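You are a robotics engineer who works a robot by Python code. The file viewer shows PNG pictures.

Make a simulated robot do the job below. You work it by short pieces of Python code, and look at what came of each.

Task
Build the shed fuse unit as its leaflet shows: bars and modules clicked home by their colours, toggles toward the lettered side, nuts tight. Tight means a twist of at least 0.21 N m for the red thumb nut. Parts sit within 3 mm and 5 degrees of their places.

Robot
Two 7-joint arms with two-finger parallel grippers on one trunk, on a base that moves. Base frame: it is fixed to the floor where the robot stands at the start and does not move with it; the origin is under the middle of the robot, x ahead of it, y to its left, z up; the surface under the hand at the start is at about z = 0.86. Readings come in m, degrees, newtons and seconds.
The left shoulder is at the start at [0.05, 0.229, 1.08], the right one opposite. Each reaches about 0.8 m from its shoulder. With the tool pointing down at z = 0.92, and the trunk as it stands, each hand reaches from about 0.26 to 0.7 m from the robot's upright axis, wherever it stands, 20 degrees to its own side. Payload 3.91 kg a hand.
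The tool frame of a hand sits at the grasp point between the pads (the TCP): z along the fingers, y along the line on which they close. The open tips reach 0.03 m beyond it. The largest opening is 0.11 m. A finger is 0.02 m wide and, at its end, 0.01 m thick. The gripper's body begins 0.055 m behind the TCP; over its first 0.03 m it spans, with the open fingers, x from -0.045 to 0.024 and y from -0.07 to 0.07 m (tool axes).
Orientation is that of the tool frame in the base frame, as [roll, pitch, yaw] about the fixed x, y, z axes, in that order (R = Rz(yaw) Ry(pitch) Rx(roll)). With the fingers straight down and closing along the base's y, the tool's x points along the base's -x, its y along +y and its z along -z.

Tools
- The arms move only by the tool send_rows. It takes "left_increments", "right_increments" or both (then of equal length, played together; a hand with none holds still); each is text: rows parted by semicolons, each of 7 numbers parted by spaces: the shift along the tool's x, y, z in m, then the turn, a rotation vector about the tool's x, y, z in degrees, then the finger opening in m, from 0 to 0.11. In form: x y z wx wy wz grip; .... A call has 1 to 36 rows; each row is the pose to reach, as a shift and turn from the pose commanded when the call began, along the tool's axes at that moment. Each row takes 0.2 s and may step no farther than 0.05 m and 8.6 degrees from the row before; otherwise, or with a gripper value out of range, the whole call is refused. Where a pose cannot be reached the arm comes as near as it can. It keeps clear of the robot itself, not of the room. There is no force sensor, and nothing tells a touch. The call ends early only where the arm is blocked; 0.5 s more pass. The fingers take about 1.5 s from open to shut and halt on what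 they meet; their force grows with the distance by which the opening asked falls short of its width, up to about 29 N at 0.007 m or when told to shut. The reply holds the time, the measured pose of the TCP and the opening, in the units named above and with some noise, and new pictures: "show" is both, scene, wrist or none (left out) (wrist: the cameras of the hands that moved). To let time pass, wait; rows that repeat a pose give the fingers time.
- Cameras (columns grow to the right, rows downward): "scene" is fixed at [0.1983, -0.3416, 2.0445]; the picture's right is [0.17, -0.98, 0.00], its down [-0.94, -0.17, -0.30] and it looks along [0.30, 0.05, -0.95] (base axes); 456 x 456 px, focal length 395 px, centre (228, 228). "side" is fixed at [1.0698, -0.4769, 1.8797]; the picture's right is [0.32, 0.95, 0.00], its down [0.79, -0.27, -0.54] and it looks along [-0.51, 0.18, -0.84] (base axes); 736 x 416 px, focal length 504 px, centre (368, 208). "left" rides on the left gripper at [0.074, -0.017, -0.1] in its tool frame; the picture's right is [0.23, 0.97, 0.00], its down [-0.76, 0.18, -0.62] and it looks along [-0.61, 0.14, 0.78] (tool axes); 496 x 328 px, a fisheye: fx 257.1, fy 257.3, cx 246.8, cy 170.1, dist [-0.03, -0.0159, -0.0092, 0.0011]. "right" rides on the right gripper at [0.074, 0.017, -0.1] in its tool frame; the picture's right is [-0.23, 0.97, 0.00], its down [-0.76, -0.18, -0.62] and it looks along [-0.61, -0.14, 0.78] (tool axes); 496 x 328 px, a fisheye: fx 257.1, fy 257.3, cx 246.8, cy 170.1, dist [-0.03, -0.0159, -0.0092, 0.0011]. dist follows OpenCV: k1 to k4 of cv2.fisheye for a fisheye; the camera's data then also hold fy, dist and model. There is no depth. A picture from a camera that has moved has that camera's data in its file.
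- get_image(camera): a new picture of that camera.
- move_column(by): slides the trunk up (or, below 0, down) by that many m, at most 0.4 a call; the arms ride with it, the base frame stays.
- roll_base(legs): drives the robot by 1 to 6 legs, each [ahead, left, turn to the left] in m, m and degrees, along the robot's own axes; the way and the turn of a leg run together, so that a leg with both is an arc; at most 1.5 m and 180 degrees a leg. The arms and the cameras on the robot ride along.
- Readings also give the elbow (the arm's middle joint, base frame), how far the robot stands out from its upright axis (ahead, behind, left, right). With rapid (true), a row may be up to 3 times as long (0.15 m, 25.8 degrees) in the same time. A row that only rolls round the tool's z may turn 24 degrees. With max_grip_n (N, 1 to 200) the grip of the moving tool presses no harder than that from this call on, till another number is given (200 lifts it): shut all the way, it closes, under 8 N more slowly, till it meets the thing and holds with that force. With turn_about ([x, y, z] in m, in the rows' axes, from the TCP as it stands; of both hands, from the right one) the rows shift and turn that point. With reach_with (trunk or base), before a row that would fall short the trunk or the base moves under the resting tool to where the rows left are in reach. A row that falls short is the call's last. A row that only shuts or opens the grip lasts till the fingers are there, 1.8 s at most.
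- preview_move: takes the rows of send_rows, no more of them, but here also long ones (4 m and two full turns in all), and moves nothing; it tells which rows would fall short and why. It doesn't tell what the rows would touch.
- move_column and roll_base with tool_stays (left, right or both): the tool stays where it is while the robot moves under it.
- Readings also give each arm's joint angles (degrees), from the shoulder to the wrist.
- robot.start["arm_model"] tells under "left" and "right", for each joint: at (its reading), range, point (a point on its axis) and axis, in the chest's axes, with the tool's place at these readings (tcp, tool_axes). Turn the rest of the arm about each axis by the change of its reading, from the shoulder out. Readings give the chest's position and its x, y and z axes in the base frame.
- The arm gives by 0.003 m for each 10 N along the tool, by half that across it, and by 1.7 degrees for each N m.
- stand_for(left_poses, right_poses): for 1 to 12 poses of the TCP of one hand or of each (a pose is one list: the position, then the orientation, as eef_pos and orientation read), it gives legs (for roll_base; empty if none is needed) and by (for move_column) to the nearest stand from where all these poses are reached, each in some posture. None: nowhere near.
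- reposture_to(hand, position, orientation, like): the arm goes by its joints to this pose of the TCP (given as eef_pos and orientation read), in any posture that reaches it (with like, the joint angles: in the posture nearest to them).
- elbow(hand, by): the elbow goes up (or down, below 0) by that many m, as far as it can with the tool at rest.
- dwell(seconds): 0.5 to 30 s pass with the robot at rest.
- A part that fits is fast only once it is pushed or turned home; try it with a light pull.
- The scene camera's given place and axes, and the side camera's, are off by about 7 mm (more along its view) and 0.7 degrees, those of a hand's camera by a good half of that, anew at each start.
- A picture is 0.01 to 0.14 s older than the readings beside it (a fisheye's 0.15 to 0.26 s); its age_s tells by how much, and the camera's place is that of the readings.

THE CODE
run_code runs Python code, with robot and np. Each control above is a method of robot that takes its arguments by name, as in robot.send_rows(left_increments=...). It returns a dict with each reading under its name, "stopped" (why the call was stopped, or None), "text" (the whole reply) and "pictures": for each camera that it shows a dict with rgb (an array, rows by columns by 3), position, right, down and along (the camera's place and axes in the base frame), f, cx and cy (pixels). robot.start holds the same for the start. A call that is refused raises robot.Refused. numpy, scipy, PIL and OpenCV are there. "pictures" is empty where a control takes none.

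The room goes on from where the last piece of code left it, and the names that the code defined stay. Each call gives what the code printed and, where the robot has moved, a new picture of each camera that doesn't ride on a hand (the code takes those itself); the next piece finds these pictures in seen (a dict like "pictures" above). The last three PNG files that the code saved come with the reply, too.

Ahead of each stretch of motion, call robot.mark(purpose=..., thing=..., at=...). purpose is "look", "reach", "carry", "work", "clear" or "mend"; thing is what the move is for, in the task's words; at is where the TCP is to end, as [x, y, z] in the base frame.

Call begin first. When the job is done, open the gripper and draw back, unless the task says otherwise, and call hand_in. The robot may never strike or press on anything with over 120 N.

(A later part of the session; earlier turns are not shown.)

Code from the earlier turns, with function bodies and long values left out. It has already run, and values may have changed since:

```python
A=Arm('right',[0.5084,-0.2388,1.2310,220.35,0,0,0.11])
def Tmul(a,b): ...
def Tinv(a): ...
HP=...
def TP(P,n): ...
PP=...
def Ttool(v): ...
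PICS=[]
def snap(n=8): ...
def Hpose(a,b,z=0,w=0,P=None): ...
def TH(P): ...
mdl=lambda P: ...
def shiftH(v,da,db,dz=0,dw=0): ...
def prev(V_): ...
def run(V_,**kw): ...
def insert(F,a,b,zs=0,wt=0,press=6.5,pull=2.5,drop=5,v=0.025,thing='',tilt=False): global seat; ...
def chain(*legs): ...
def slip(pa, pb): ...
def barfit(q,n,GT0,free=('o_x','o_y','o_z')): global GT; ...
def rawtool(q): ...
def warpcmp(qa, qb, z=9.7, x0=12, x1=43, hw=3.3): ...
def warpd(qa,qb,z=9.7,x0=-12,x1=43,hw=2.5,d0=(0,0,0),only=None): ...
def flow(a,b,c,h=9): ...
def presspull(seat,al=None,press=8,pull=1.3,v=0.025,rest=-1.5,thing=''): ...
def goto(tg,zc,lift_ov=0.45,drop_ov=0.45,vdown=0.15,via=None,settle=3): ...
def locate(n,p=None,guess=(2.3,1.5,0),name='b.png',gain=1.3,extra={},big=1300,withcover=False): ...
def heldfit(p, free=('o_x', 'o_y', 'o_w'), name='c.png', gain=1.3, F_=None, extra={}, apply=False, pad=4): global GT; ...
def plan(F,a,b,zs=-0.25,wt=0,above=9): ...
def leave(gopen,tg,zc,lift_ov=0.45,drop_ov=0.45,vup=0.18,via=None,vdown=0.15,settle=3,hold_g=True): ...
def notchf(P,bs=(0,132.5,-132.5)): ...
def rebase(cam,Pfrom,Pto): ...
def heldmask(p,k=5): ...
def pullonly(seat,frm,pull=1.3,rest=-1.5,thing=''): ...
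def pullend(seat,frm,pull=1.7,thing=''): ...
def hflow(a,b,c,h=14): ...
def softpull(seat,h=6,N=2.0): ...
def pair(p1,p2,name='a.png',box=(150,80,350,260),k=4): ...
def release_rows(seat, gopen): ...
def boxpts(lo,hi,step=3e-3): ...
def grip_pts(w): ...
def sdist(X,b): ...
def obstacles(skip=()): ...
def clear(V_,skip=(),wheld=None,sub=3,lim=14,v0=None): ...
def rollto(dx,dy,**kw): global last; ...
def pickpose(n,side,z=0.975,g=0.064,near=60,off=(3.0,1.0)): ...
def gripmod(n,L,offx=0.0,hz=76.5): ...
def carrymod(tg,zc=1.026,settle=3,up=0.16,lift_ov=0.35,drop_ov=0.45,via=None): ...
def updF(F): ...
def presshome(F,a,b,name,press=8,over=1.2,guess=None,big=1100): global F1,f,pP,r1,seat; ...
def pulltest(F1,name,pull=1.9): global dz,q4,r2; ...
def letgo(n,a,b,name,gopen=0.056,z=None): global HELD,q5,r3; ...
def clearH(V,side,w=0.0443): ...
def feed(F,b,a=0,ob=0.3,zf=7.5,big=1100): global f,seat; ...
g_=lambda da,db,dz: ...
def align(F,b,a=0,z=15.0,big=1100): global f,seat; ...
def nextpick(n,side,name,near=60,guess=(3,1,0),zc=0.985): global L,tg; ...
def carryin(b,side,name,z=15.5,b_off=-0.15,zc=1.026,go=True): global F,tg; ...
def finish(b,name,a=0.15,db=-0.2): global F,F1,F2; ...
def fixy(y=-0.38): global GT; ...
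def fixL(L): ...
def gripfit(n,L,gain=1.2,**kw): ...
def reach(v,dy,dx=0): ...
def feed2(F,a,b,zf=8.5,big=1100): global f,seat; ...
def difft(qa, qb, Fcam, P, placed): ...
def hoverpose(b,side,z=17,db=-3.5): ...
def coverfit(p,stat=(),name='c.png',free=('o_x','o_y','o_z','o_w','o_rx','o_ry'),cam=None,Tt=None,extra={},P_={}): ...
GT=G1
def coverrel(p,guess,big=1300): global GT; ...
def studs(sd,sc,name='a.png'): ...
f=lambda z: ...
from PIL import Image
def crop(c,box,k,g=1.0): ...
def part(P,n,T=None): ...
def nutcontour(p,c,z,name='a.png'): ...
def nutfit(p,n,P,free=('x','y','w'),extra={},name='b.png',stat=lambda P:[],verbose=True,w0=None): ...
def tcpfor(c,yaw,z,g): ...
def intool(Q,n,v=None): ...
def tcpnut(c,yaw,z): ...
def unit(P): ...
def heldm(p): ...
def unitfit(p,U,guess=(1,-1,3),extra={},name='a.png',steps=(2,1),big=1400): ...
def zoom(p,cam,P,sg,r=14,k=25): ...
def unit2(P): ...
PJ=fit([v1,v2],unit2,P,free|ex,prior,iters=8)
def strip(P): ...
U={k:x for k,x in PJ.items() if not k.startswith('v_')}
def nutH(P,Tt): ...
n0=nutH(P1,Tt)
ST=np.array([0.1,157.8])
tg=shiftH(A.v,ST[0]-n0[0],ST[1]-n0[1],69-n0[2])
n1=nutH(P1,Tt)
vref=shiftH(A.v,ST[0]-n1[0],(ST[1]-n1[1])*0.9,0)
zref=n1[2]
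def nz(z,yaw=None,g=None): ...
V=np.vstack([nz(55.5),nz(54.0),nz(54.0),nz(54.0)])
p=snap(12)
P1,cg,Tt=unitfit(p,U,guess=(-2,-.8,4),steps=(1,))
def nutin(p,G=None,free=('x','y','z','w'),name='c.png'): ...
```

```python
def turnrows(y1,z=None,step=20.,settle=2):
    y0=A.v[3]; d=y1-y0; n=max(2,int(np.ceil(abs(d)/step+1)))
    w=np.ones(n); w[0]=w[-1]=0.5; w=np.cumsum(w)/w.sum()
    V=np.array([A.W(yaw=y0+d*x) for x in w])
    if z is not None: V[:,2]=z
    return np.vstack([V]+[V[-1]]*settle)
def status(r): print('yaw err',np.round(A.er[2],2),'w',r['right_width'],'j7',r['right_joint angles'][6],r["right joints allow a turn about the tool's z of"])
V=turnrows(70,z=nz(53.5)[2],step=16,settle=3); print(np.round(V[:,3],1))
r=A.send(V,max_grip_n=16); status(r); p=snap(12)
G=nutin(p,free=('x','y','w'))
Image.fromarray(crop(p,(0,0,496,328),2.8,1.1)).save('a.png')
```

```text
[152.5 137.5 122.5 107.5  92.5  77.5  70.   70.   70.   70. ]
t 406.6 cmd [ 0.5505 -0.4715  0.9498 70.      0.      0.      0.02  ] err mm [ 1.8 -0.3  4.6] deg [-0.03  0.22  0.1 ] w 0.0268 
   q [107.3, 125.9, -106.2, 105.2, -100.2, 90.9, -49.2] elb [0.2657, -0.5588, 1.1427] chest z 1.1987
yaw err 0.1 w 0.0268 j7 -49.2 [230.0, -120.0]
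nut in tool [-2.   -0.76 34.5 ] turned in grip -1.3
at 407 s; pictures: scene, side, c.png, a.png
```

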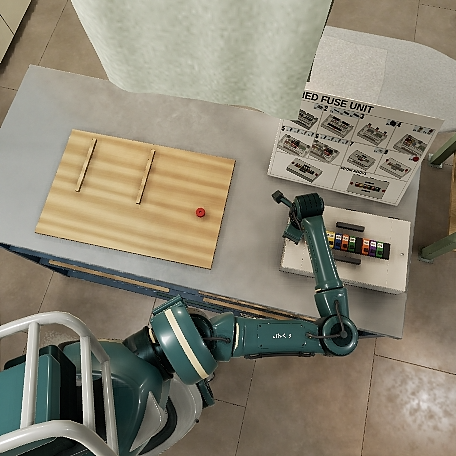

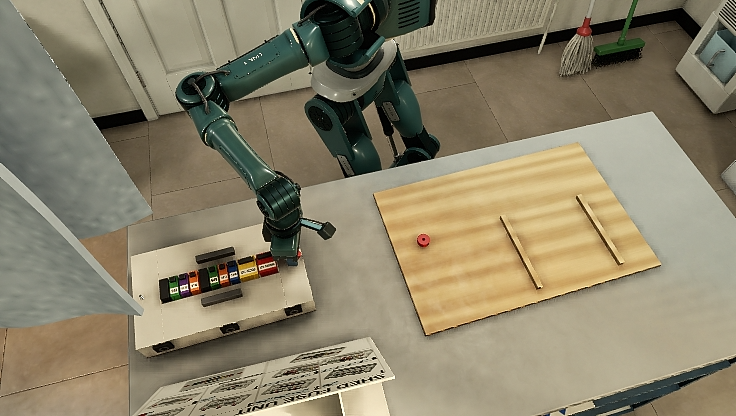

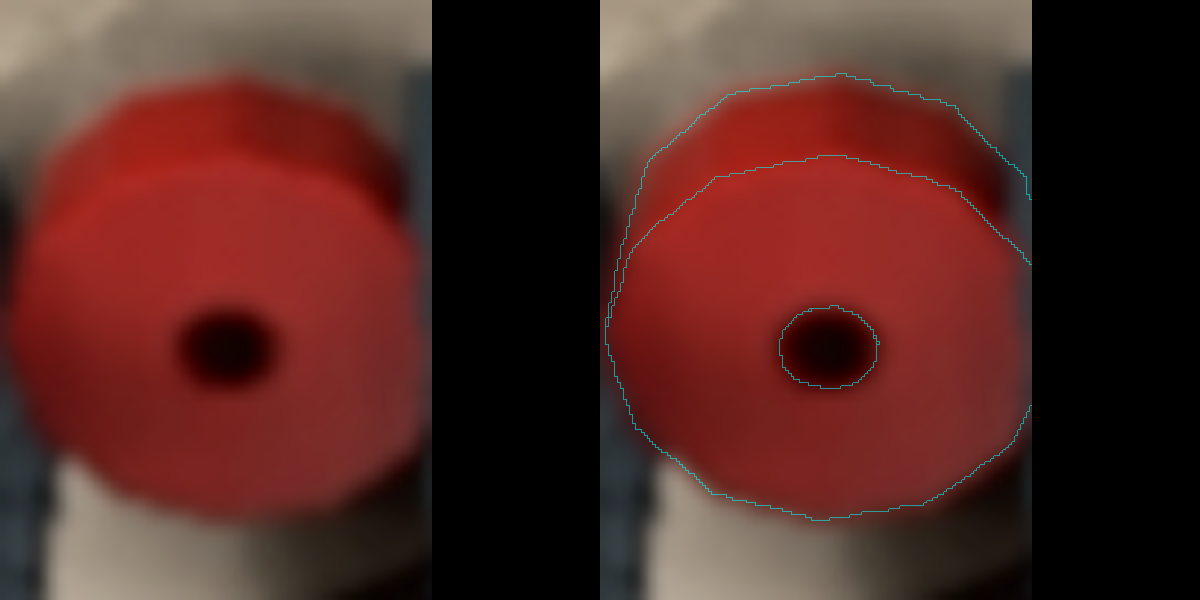

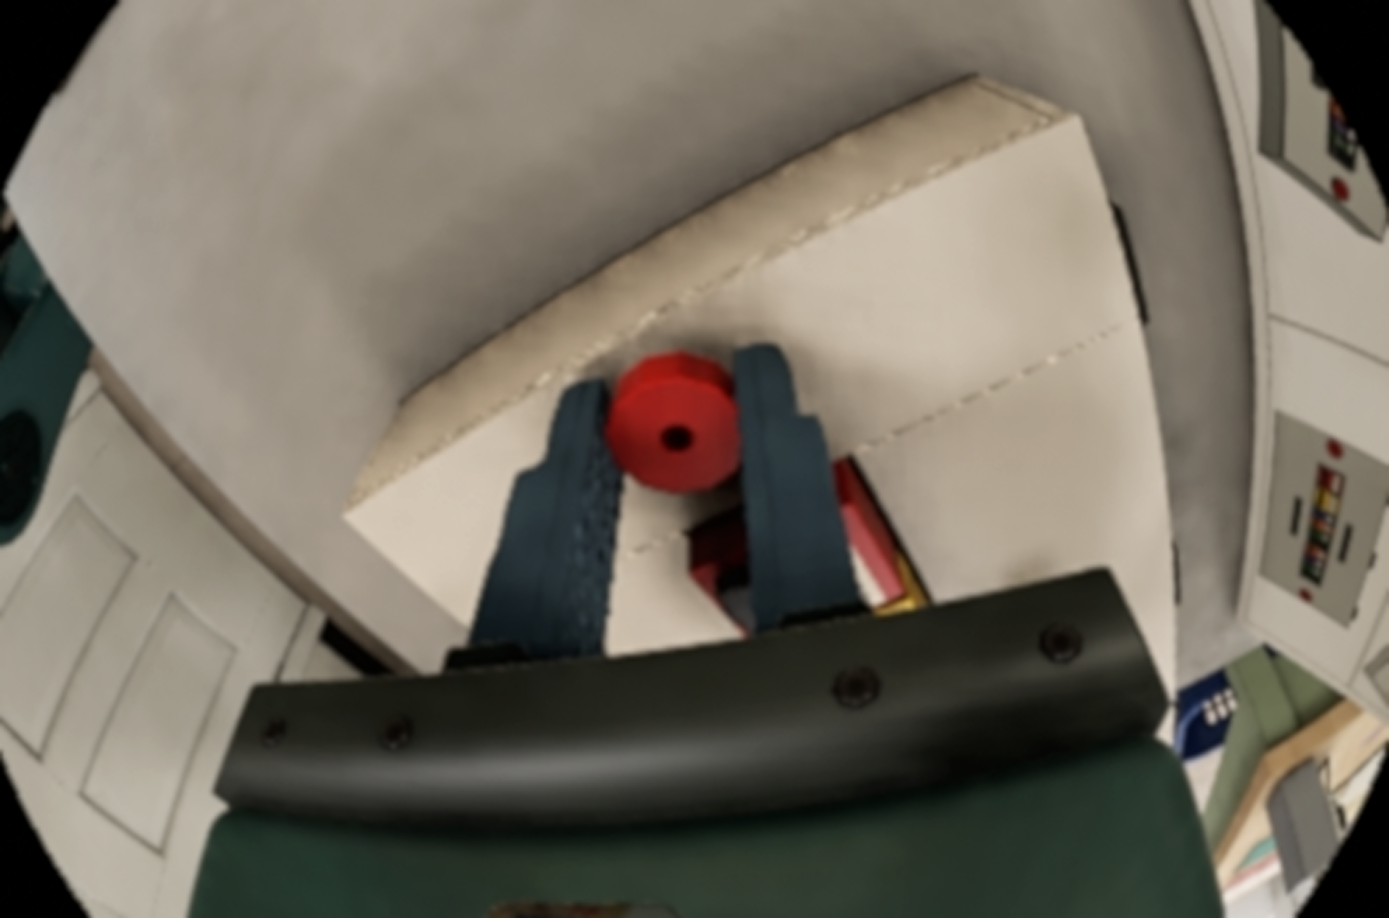

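```python
Image.fromarray(crop(p,(270,20,400,120),10,1.1)).save('b.png')
P1,cg,Tt=unitfit(p,U,guess=(1,-1,4),steps=(2,1)); n4=nutH(P1,Tt)
V=turnrows(-50,step=20,settle=3); print(np.round(V[:,3],1))
r=A.send(V); status(r); p=snap(12)
G=nutin(p,free=('x','y','w'))
P1,cg,Tt=unitfit(p,U,guess=(4,-1,4),steps=(2,1)); n5=nutH(P1,Tt)
```

```text
it 8 last 0.36 rms [0.0174] v_h_0=1.41(0.16) v_h_1=-2.11(0.18) v_h_2=0.07(0.07) v_h_3=-0.80(0.05) v_h_4=-0.59(0.04) v_h_5=-0.60(0.03)
tool - cmd mm [ 1.21 -0.9   3.85] deg [-0.21  1.14  0.11]
nut in housing [ -0.79 157.22  55.2 ]
[ 60.  40.  20.   0. -20. -40. -50. -50. -50. -50.]
t 408.7 cmd [  0.5505  -0.4715   0.9498 -50.       0.       0.       0.02  ] err mm [ 1.8 -0.6  4.8] deg [0.16 0.27 0.3 ] w 0.0266 
   q [116.6, 127.7, -108.9, 105.2, -104.6, 96.8, 69.3] elb [0.2649, -0.5524, 1.1136] chest z 1.1982
yaw err 0.3 w 0.0266 j7 69.3 [110.0, -240.0]
nut in tool [-2.45 -1.08 34.5 ] turned in grip -3.9
it 8 last 0.31 rms [0.0262] v_h_0=2.91(0.04) v_h_1=-0.95(0.04) v_h_2=-2.92(0.04) v_h_3=-0.60(0.01) v_h_4=0.24(0.02) v_h_5=0.08(0.02)
tool - cmd mm [ 1.56 -3.92  6.51] deg [0.43 0.48 0.09]
nut in housing [  0.65 158.93  57.84]
at 409 s; pictures: scene, side, b.png, c.png, a.png
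```

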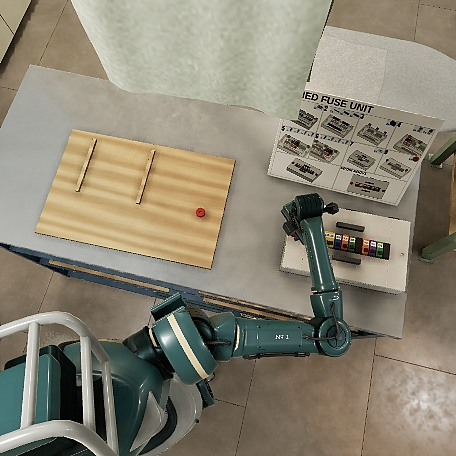

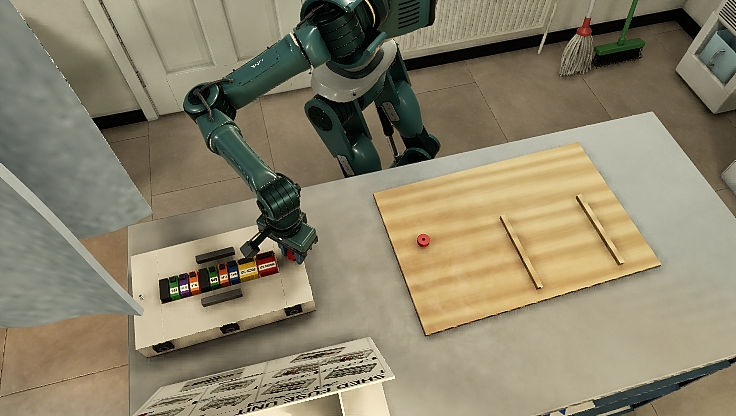

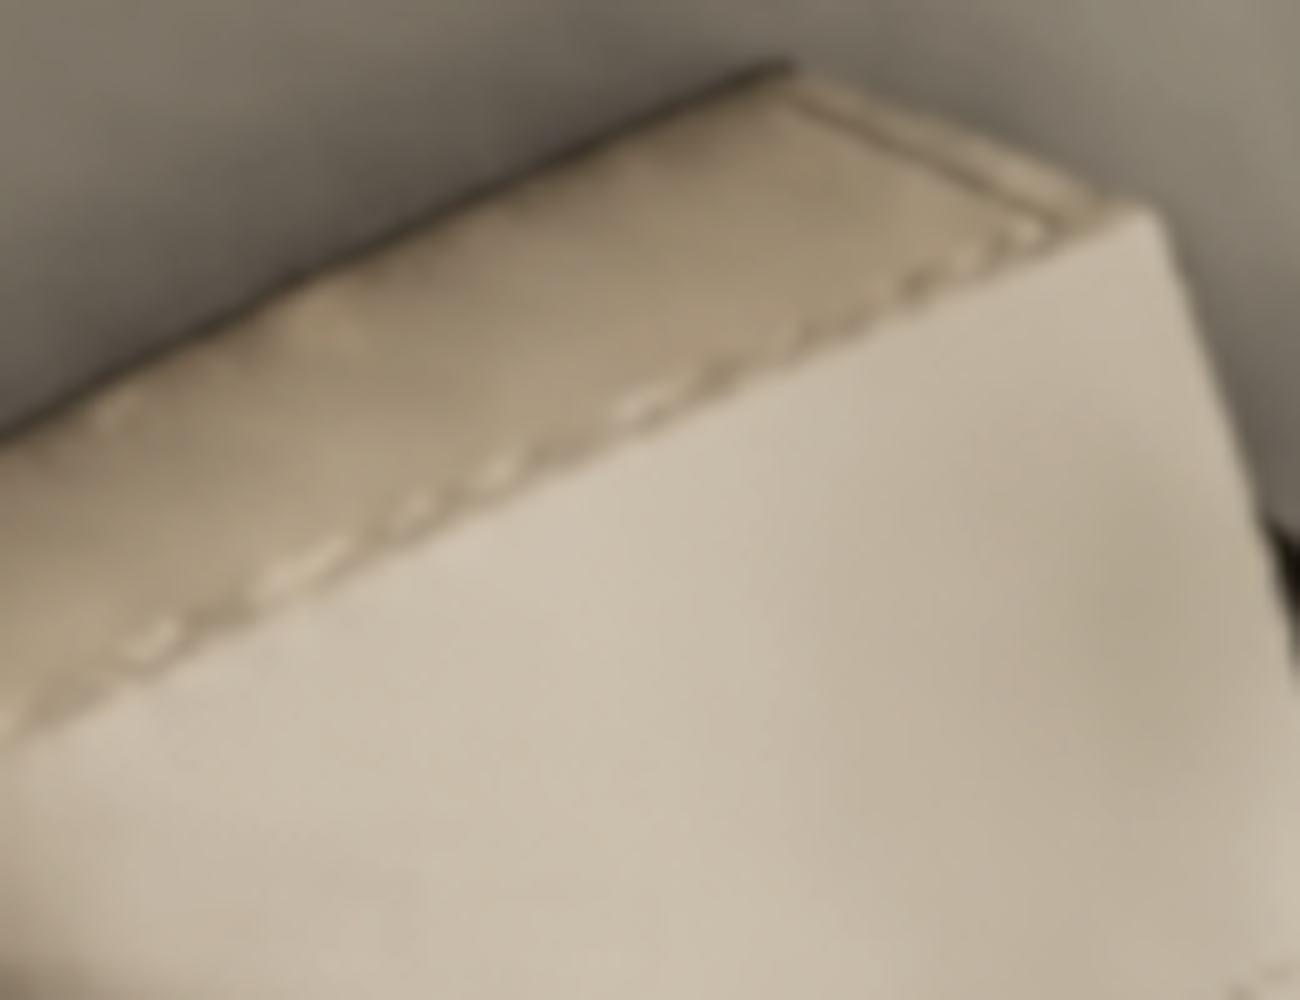

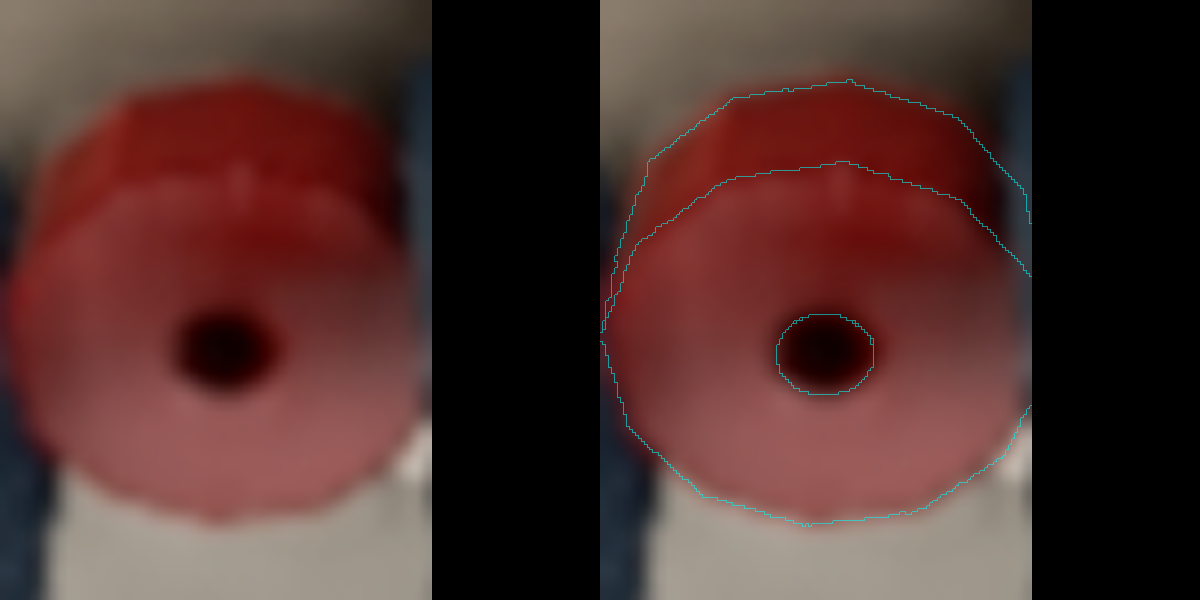

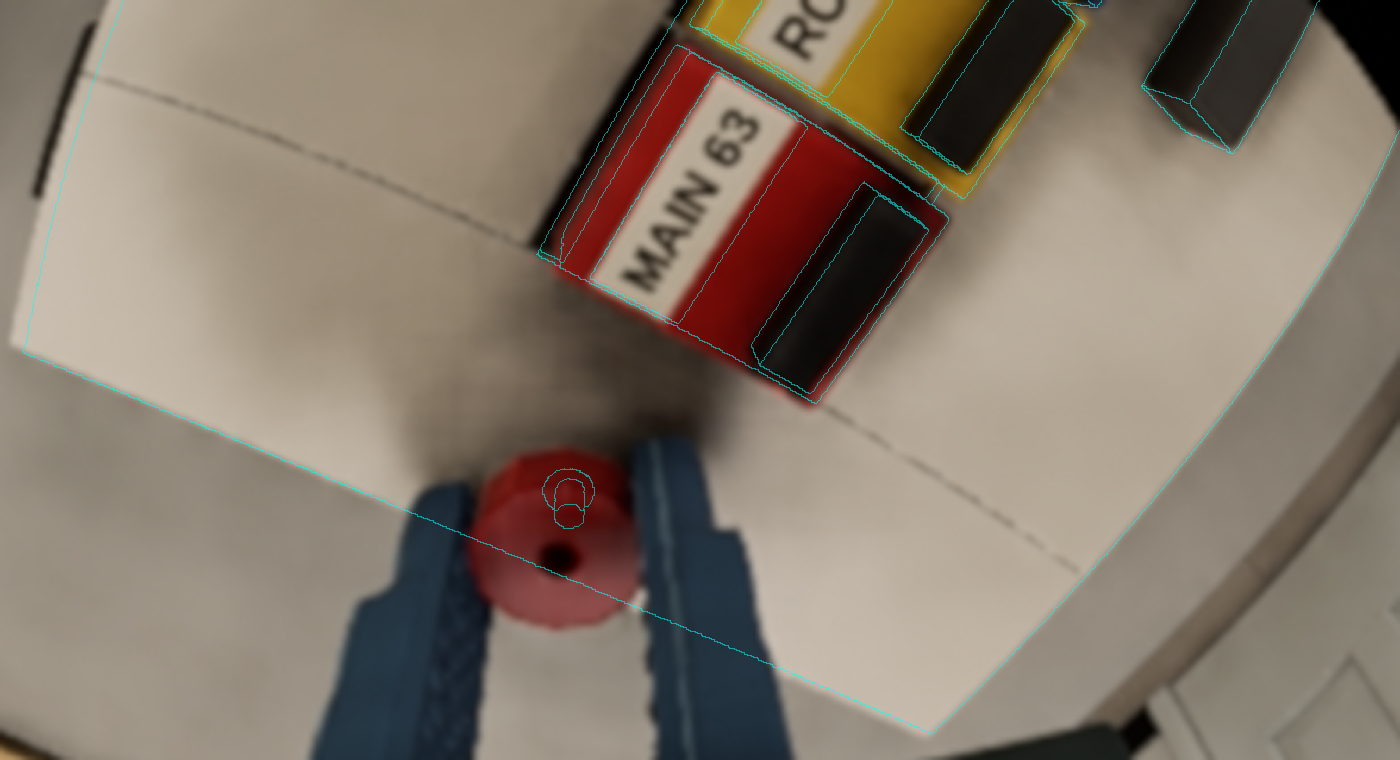

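```python
V=turnrows(-140,step=20,settle=3); print(np.round(V[:,3],1))
r=A.send(V); status(r); p=snap(12)
G=nutin(p,free=('x','y','w'))
P1,cg,Tt=unitfit(p,U,guess=(0,-3,4),steps=(3,2,1)); n6=nutH(P1,Tt)
```

```text
[ -59.  -77.  -95. -113. -131. -140. -140. -140. -140.]
t 410.6 cmd [   0.5505   -0.4715    0.9498 -140.        0.        0.        0.02  ] err mm [ 1.9 -0.7  4.5] deg [0.01 0.14 0.2 ] w 0.0265 
   q [120.5, 128.6, -109.6, 105.3, -106.7, 99.6, 158.6] elb [0.2665, -0.553, 1.0976] chest z 1.1956
yaw err 0.2 w 0.0265 j7 158.6 [20.0, -330.0]
nut in tool [-2.53 -0.79 34.5 ] turned in grip -2.9
it 8 last 0.21 rms [0.0268] v_h_0=0.17(0.05) v_h_1=-2.23(0.04) v_h_2=-2.73(0.05) v_h_3=-0.46(0.02) v_h_4=0.65(0.02) v_h_5=-0.19(0.01)
tool - cmd mm [-3.09 -2.67  5.37] deg [ 0.55 -0.23  0.56]
nut in housing [ -0.34 158.75  56.69]
at 411 s; pictures: scene, side, c.png, a.png
```

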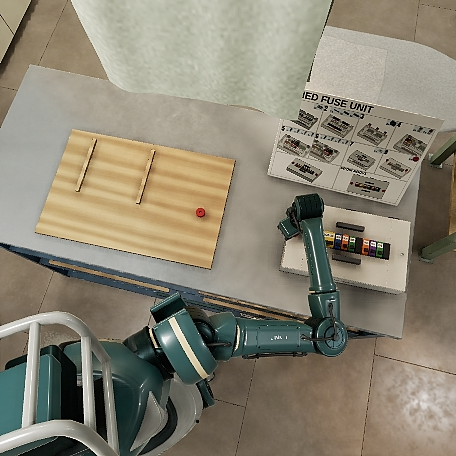

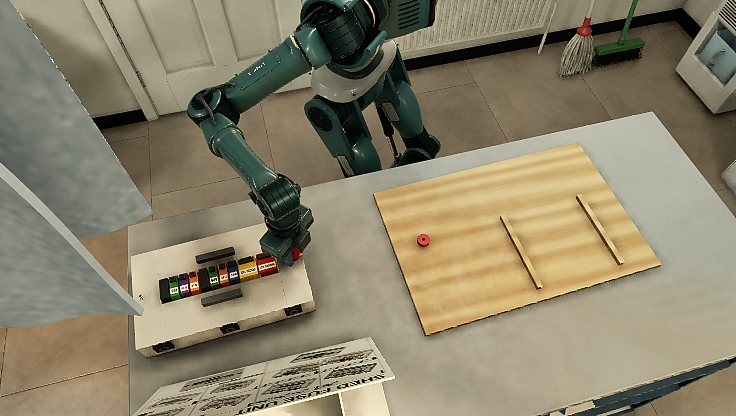

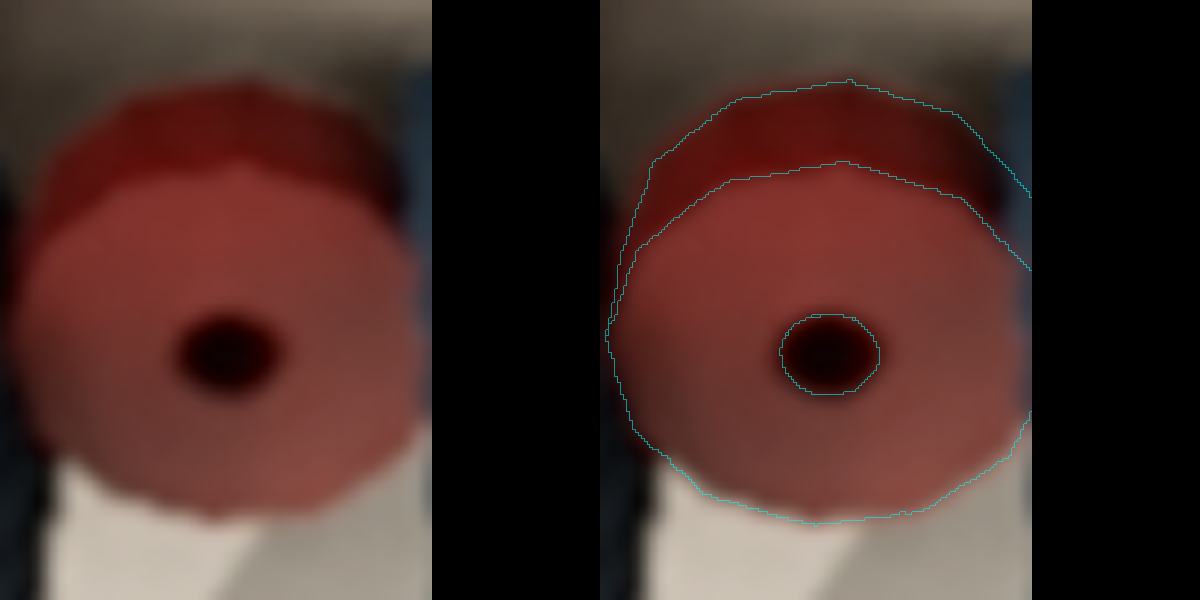

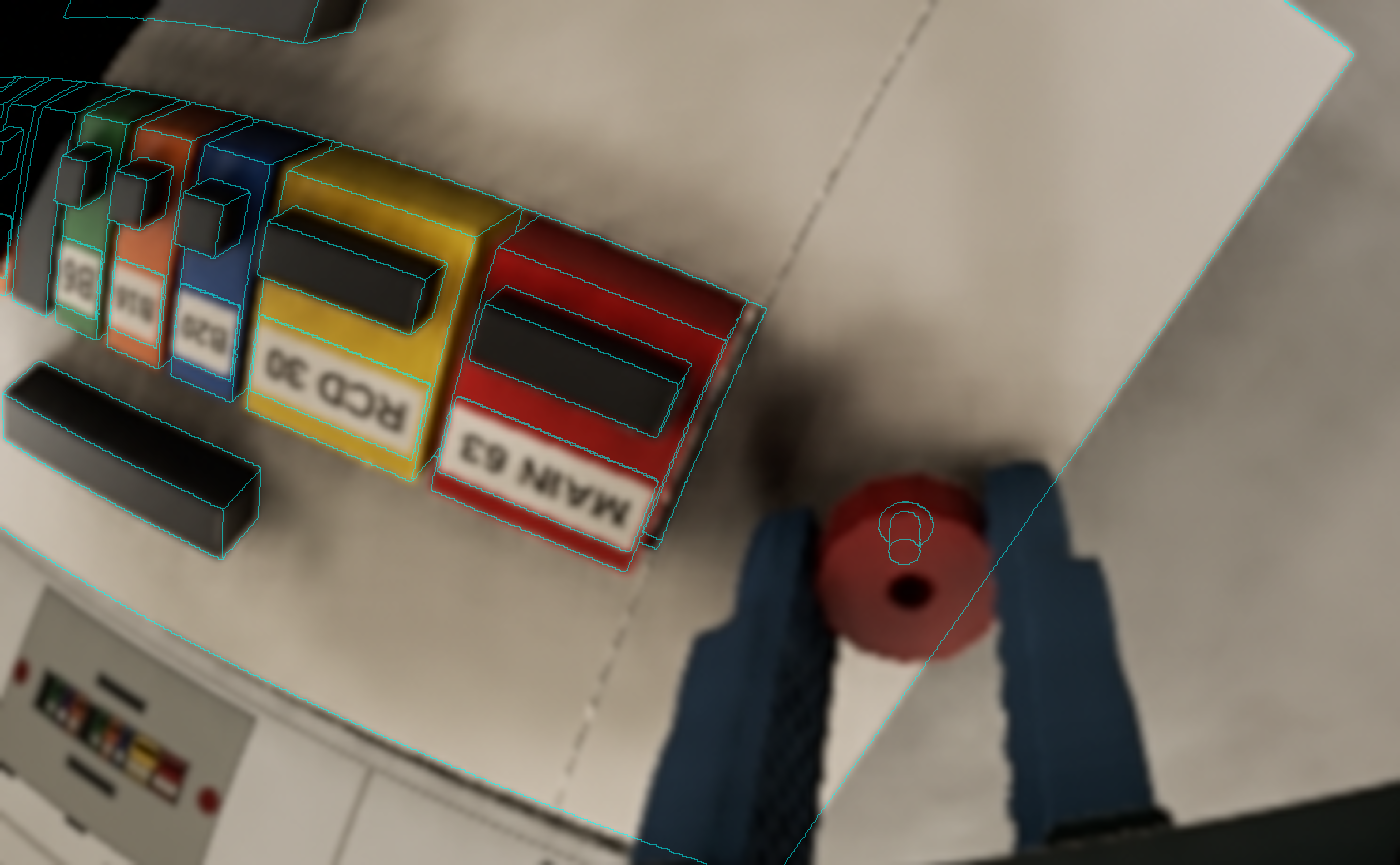

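```python
def back(y1,g=0.038,settle=2):
    v0=A.v.copy(); o=A.W(g=g); A.v=o; V=turnrows(y1,step=23.5,settle=settle); A.v=v0
    return np.vstack([o,V])
V=back(160,settle=3); print(np.round(V[:,3],1)); HELD=None
clear(V,skip=())
r=A.send(V); status(r); p=snap(12)
P1,cg,Tt=unitfit(p,U,guess=(-2,-1,2),steps=(2,1))
def nutworld(p,cg,P1,w0,z0=55.,b=157.5,name='c.png',xy=False):
    T=Hpose(0,b,z0,0,P1); P=dict(PP,nutL_x=T[1][0]*1e3,nutL_y=T[1][1]*1e3,nutL_z=T[1][2]*1e3-PP['bz'])
    pc=dict(p,**{k:cg[k] for k in('position','right','down','along')})
    Q=nutfit(pc,'nutL',P,free=('x','y','z','w'),w0=w0,name=name)
    H=Tmul(Tinv(TH(P1)),TP(Q,'nutL'))[1]*1e3; print('nut in housing',np.round(H,2),'flats at',round(Q['nutL_w']%30,1),'hand flats',round((p['cmd'][3]-90)%30,1)); return H,Q
H,Qn=nutworld(p,cg,P1,10)
pair(PICS[-5],p,'b.png',box=(200,110,290,190),k=7)
```

```text
[-140.  -128.5 -105.4  -82.3  -59.2  -36.2  -13.1   10.    33.1   56.2   79.2  102.3  125.4  148.5  160.   160.   160.   160. ]
P:cover/finger 2.1@0.0; H:stud1/finger 5.6@0.0; H:wallL/finger 8.5@0.0; H:post1/finger 10.1@0.0; P:red/finger 12.8@8.3
t 414.6 cmd [  0.5505  -0.4715   0.9498 160.       0.       0.       0.038 ] err mm [2.4 1.1 1.5] deg [-0.32  0.01  0.2 ] w 0.0376 
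   q [100.1, 124.8, -104.2, 105.3, -97.3, 86.0, -138.4] elb [0.2698, -0.5625, 1.1667] chest z 1.1994
yaw err 0.2 w 0.0376 j7 -138.4 [320.0, -30.0]
it 8 last 0.13 rms [0.0173] v_h_0=0.95(0.07) v_h_1=1.41(0.08) v_h_2=0.71(0.05) v_h_3=0.56(0.03) v_h_4=-0.22(0.02) v_h_5=-0.80(0.02)
tool - cmd mm [-1.25 -0.94  1.55] deg [-0.25  0.85  0.48]
it 6 last 0.06 rms [0.0157] nutL_x=549.72(0.19) nutL_y=-473.64(0.14) nutL_z=54.94(0.31) nutL_w=7.64(1.40)
nut in housing [ -0.49 158.01  54.94] flats at 7.6 hand flats 10.0
at 415 s; pictures: scene, side, a.png, c.png, b.png
```

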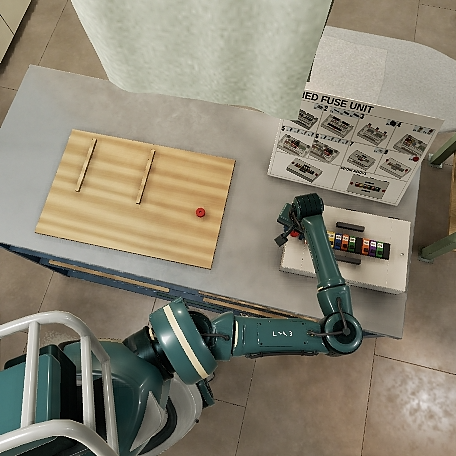

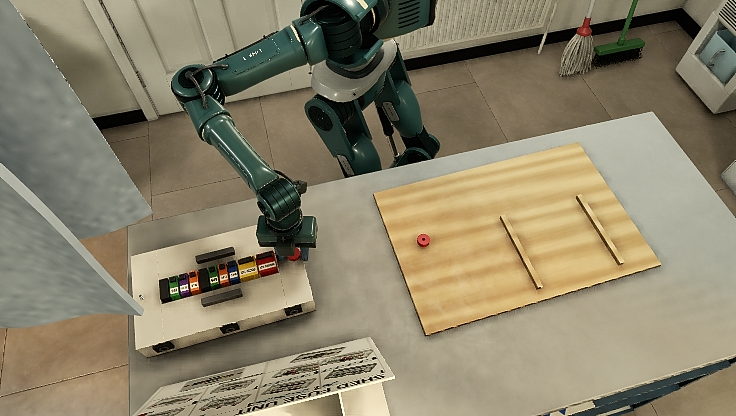

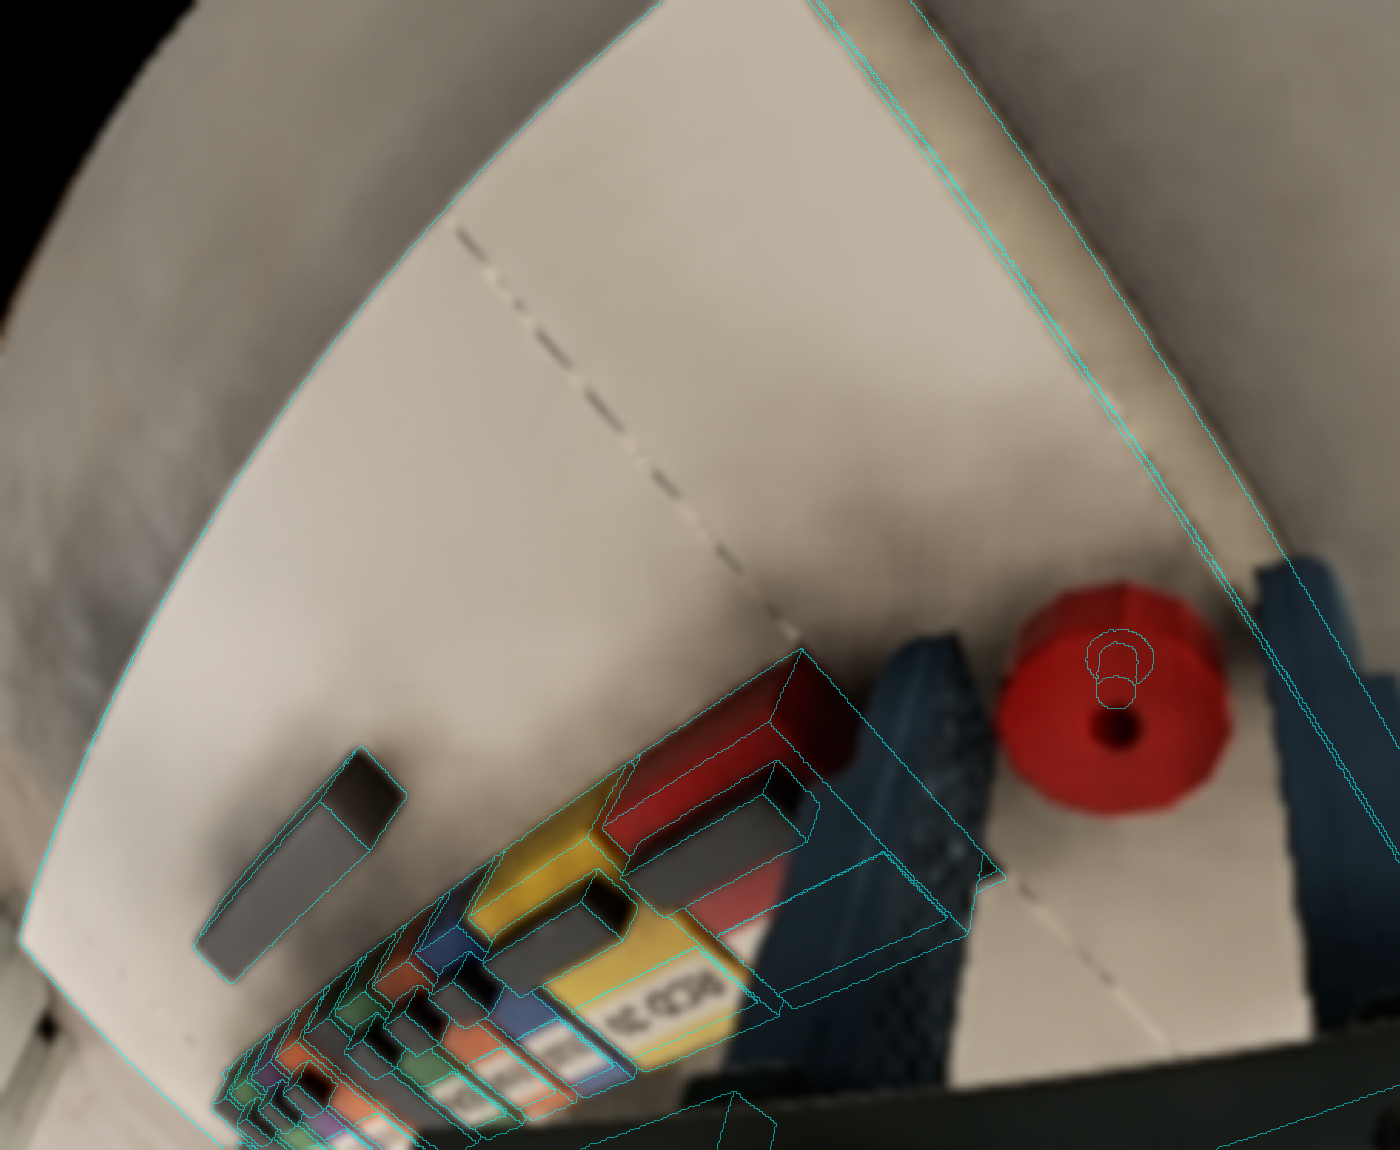

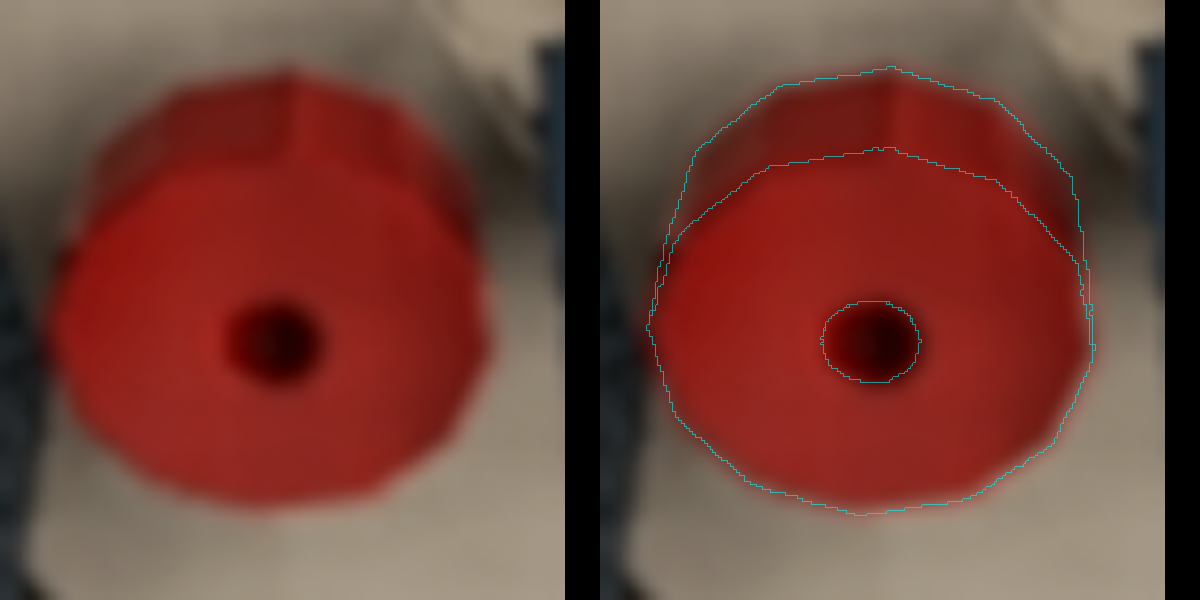

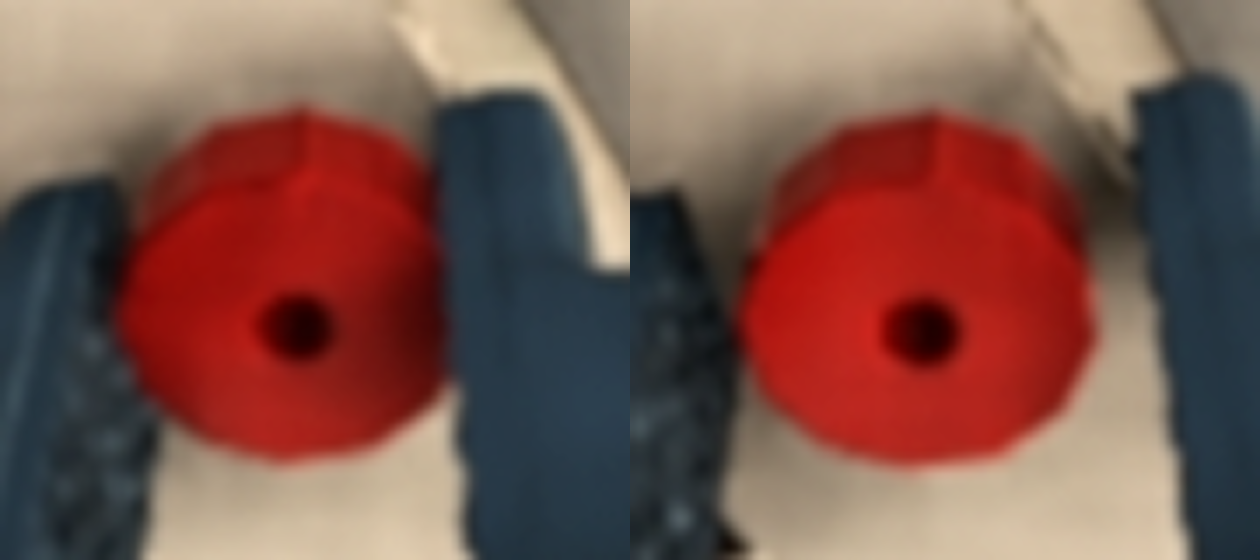

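```python
c=A.W(g=0.020); r=A.send(np.vstack([c,c]),quiet=True); status(r); print(r['time'],A.e*1e3)
z1=A.v[2]-0.0007
for y1 in (60,-40,-140):
    r=A.send(turnrows(y1,z=z1,step=22,settle=0),quiet=True); print(r['time'],y1,np.round(A.e*1e3,1),end=' '); status(r)
    if A.er[2]>0.5 or r['right_width']>0.0273: break
p=snap(12); G=nutin(p,free=('x','y','w'))
```

```text
yaw err 0.1 w 0.0284 j7 -138.4 [320.0, -30.0]
415.8 [2.3123 0.7541 1.5012]
417.5 60 [1.4 0.1 2.4] yaw err -0.3 w 0.0284 j7 -38.6 [220.0, -130.0]
nut in tool [-2.66 -1.23 34.5 ] turned in grip -3.6
at 417 s; pictures: scene, side, c.png
```

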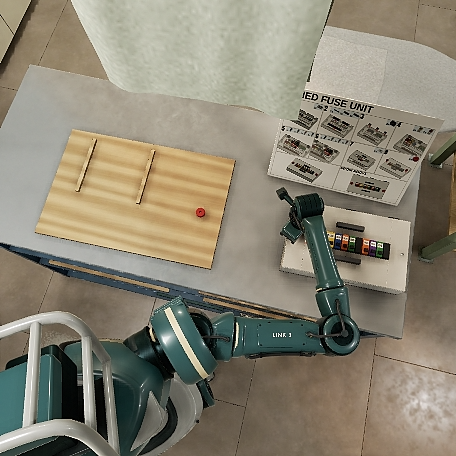

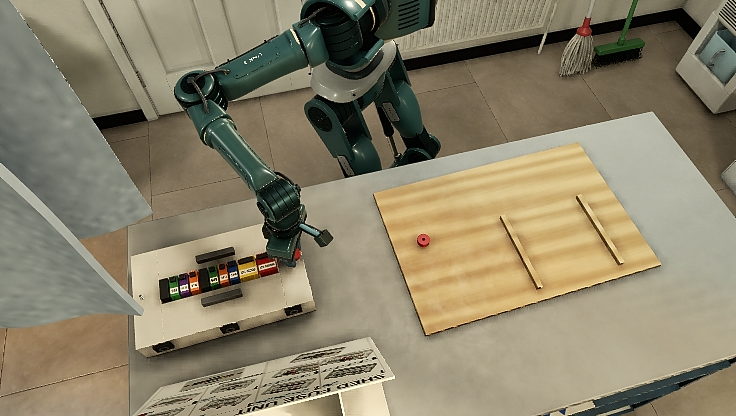

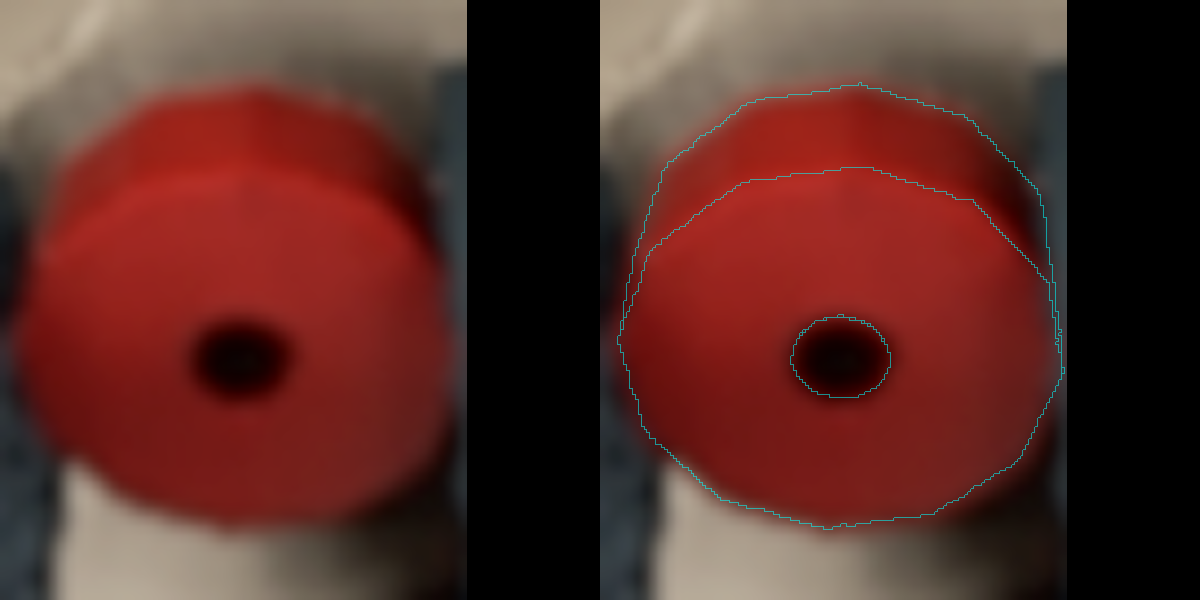

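```python
for y1 in (-40,-140):
    r=A.send(turnrows(y1,step=22,settle=1),quiet=True); print(r['time'],y1,np.round(A.e*1e3,1),end=' '); status(r)
    p=snap(8); G=nutin(p,free=('x','y','w'))
    if A.er[2]>0.45 or r['right_width']>0.0289: break
```

```text
419.0 -40 [0.  0.8 3.2] yaw err 0.0 w 0.0284 j7 60.2 [120.0, -230.0]
nut in tool [-3.1  -1.61 34.5 ] turned in grip -2.7
420.6 -140 [2.2 0.2 1. ] yaw err -0.0 w 0.0284 j7 159.0 [20.0, -330.0]
nut in tool [-3.34 -1.02 34.5 ] turned in grip -1.0
at 421 s; pictures: scene, side, c.png
```

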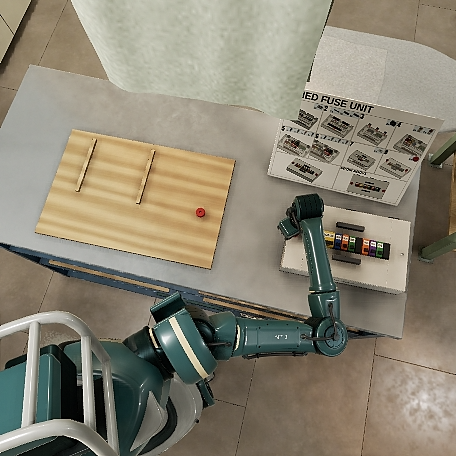

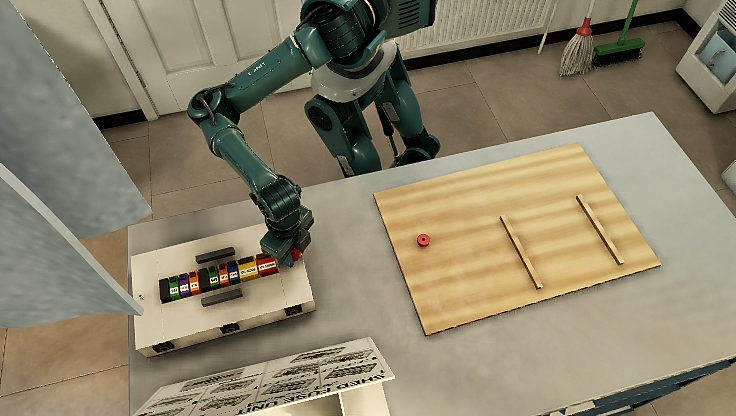

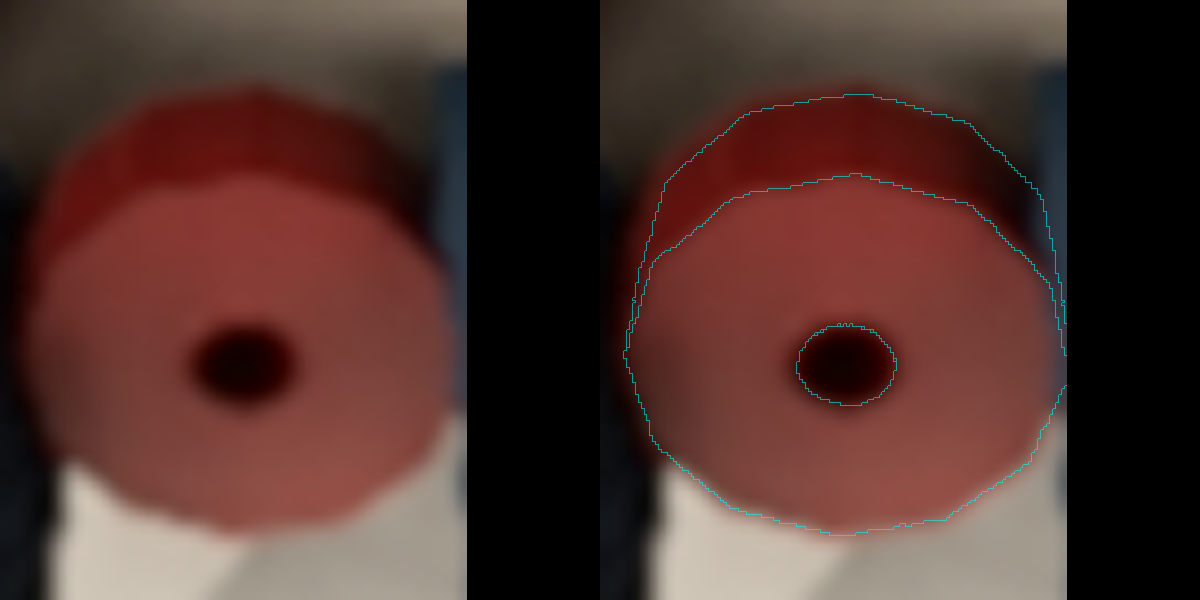

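```python
V=back(160,settle=3)
r=A.send(V); status(r); p=snap(16)
P1,cg,Tt=unitfit(p,U,guess=(-2,-1,2),steps=(2,1))
H2,Qn=nutworld(p,cg,P1,8)
pb=[q for q in PICS if abs(q['cmd'][3]-160)<1 and q['cmd'][6]>0.03]
pair(pb[0],p,'b.png',box=(200,110,290,190),k=7)
```

```text
t 424.6 cmd [  0.5505  -0.4715   0.9491 160.       0.       0.       0.038 ] err mm [ 2.  -0.3  1.5] deg [-0.13 -0.06  0.3 ] w 0.0385 
   q [99.8, 125.0, -103.9, 105.4, -97.1, 85.8, -138.5] elb [0.2678, -0.5631, 1.1643] chest z 1.1983
yaw err 0.3 w 0.0385 j7 -138.5 [310.0, -30.0]
it 7 last 0.05 rms [0.0168] v_h_0=-0.19(0.06) v_h_1=0.20(0.09) v_h_2=0.79(0.05) v_h_3=0.34(0.03) v_h_4=0.08(0.02) v_h_5=-0.75(0.02)
tool - cmd mm [-1.92 -1.04  1.05] deg [-0.15  0.51  0.63]
it 10 last 0.25 rms [0.0159] nutL_x=549.64(0.19) nutL_y=-473.58(0.13) nutL_z=54.31(0.32) nutL_w=6.65(1.62)
nut in housing [ -0.57 158.06  54.31] flats at 6.6 hand flats 10.0
at 425 s; pictures: scene, side, a.png, c.png, b.png
```

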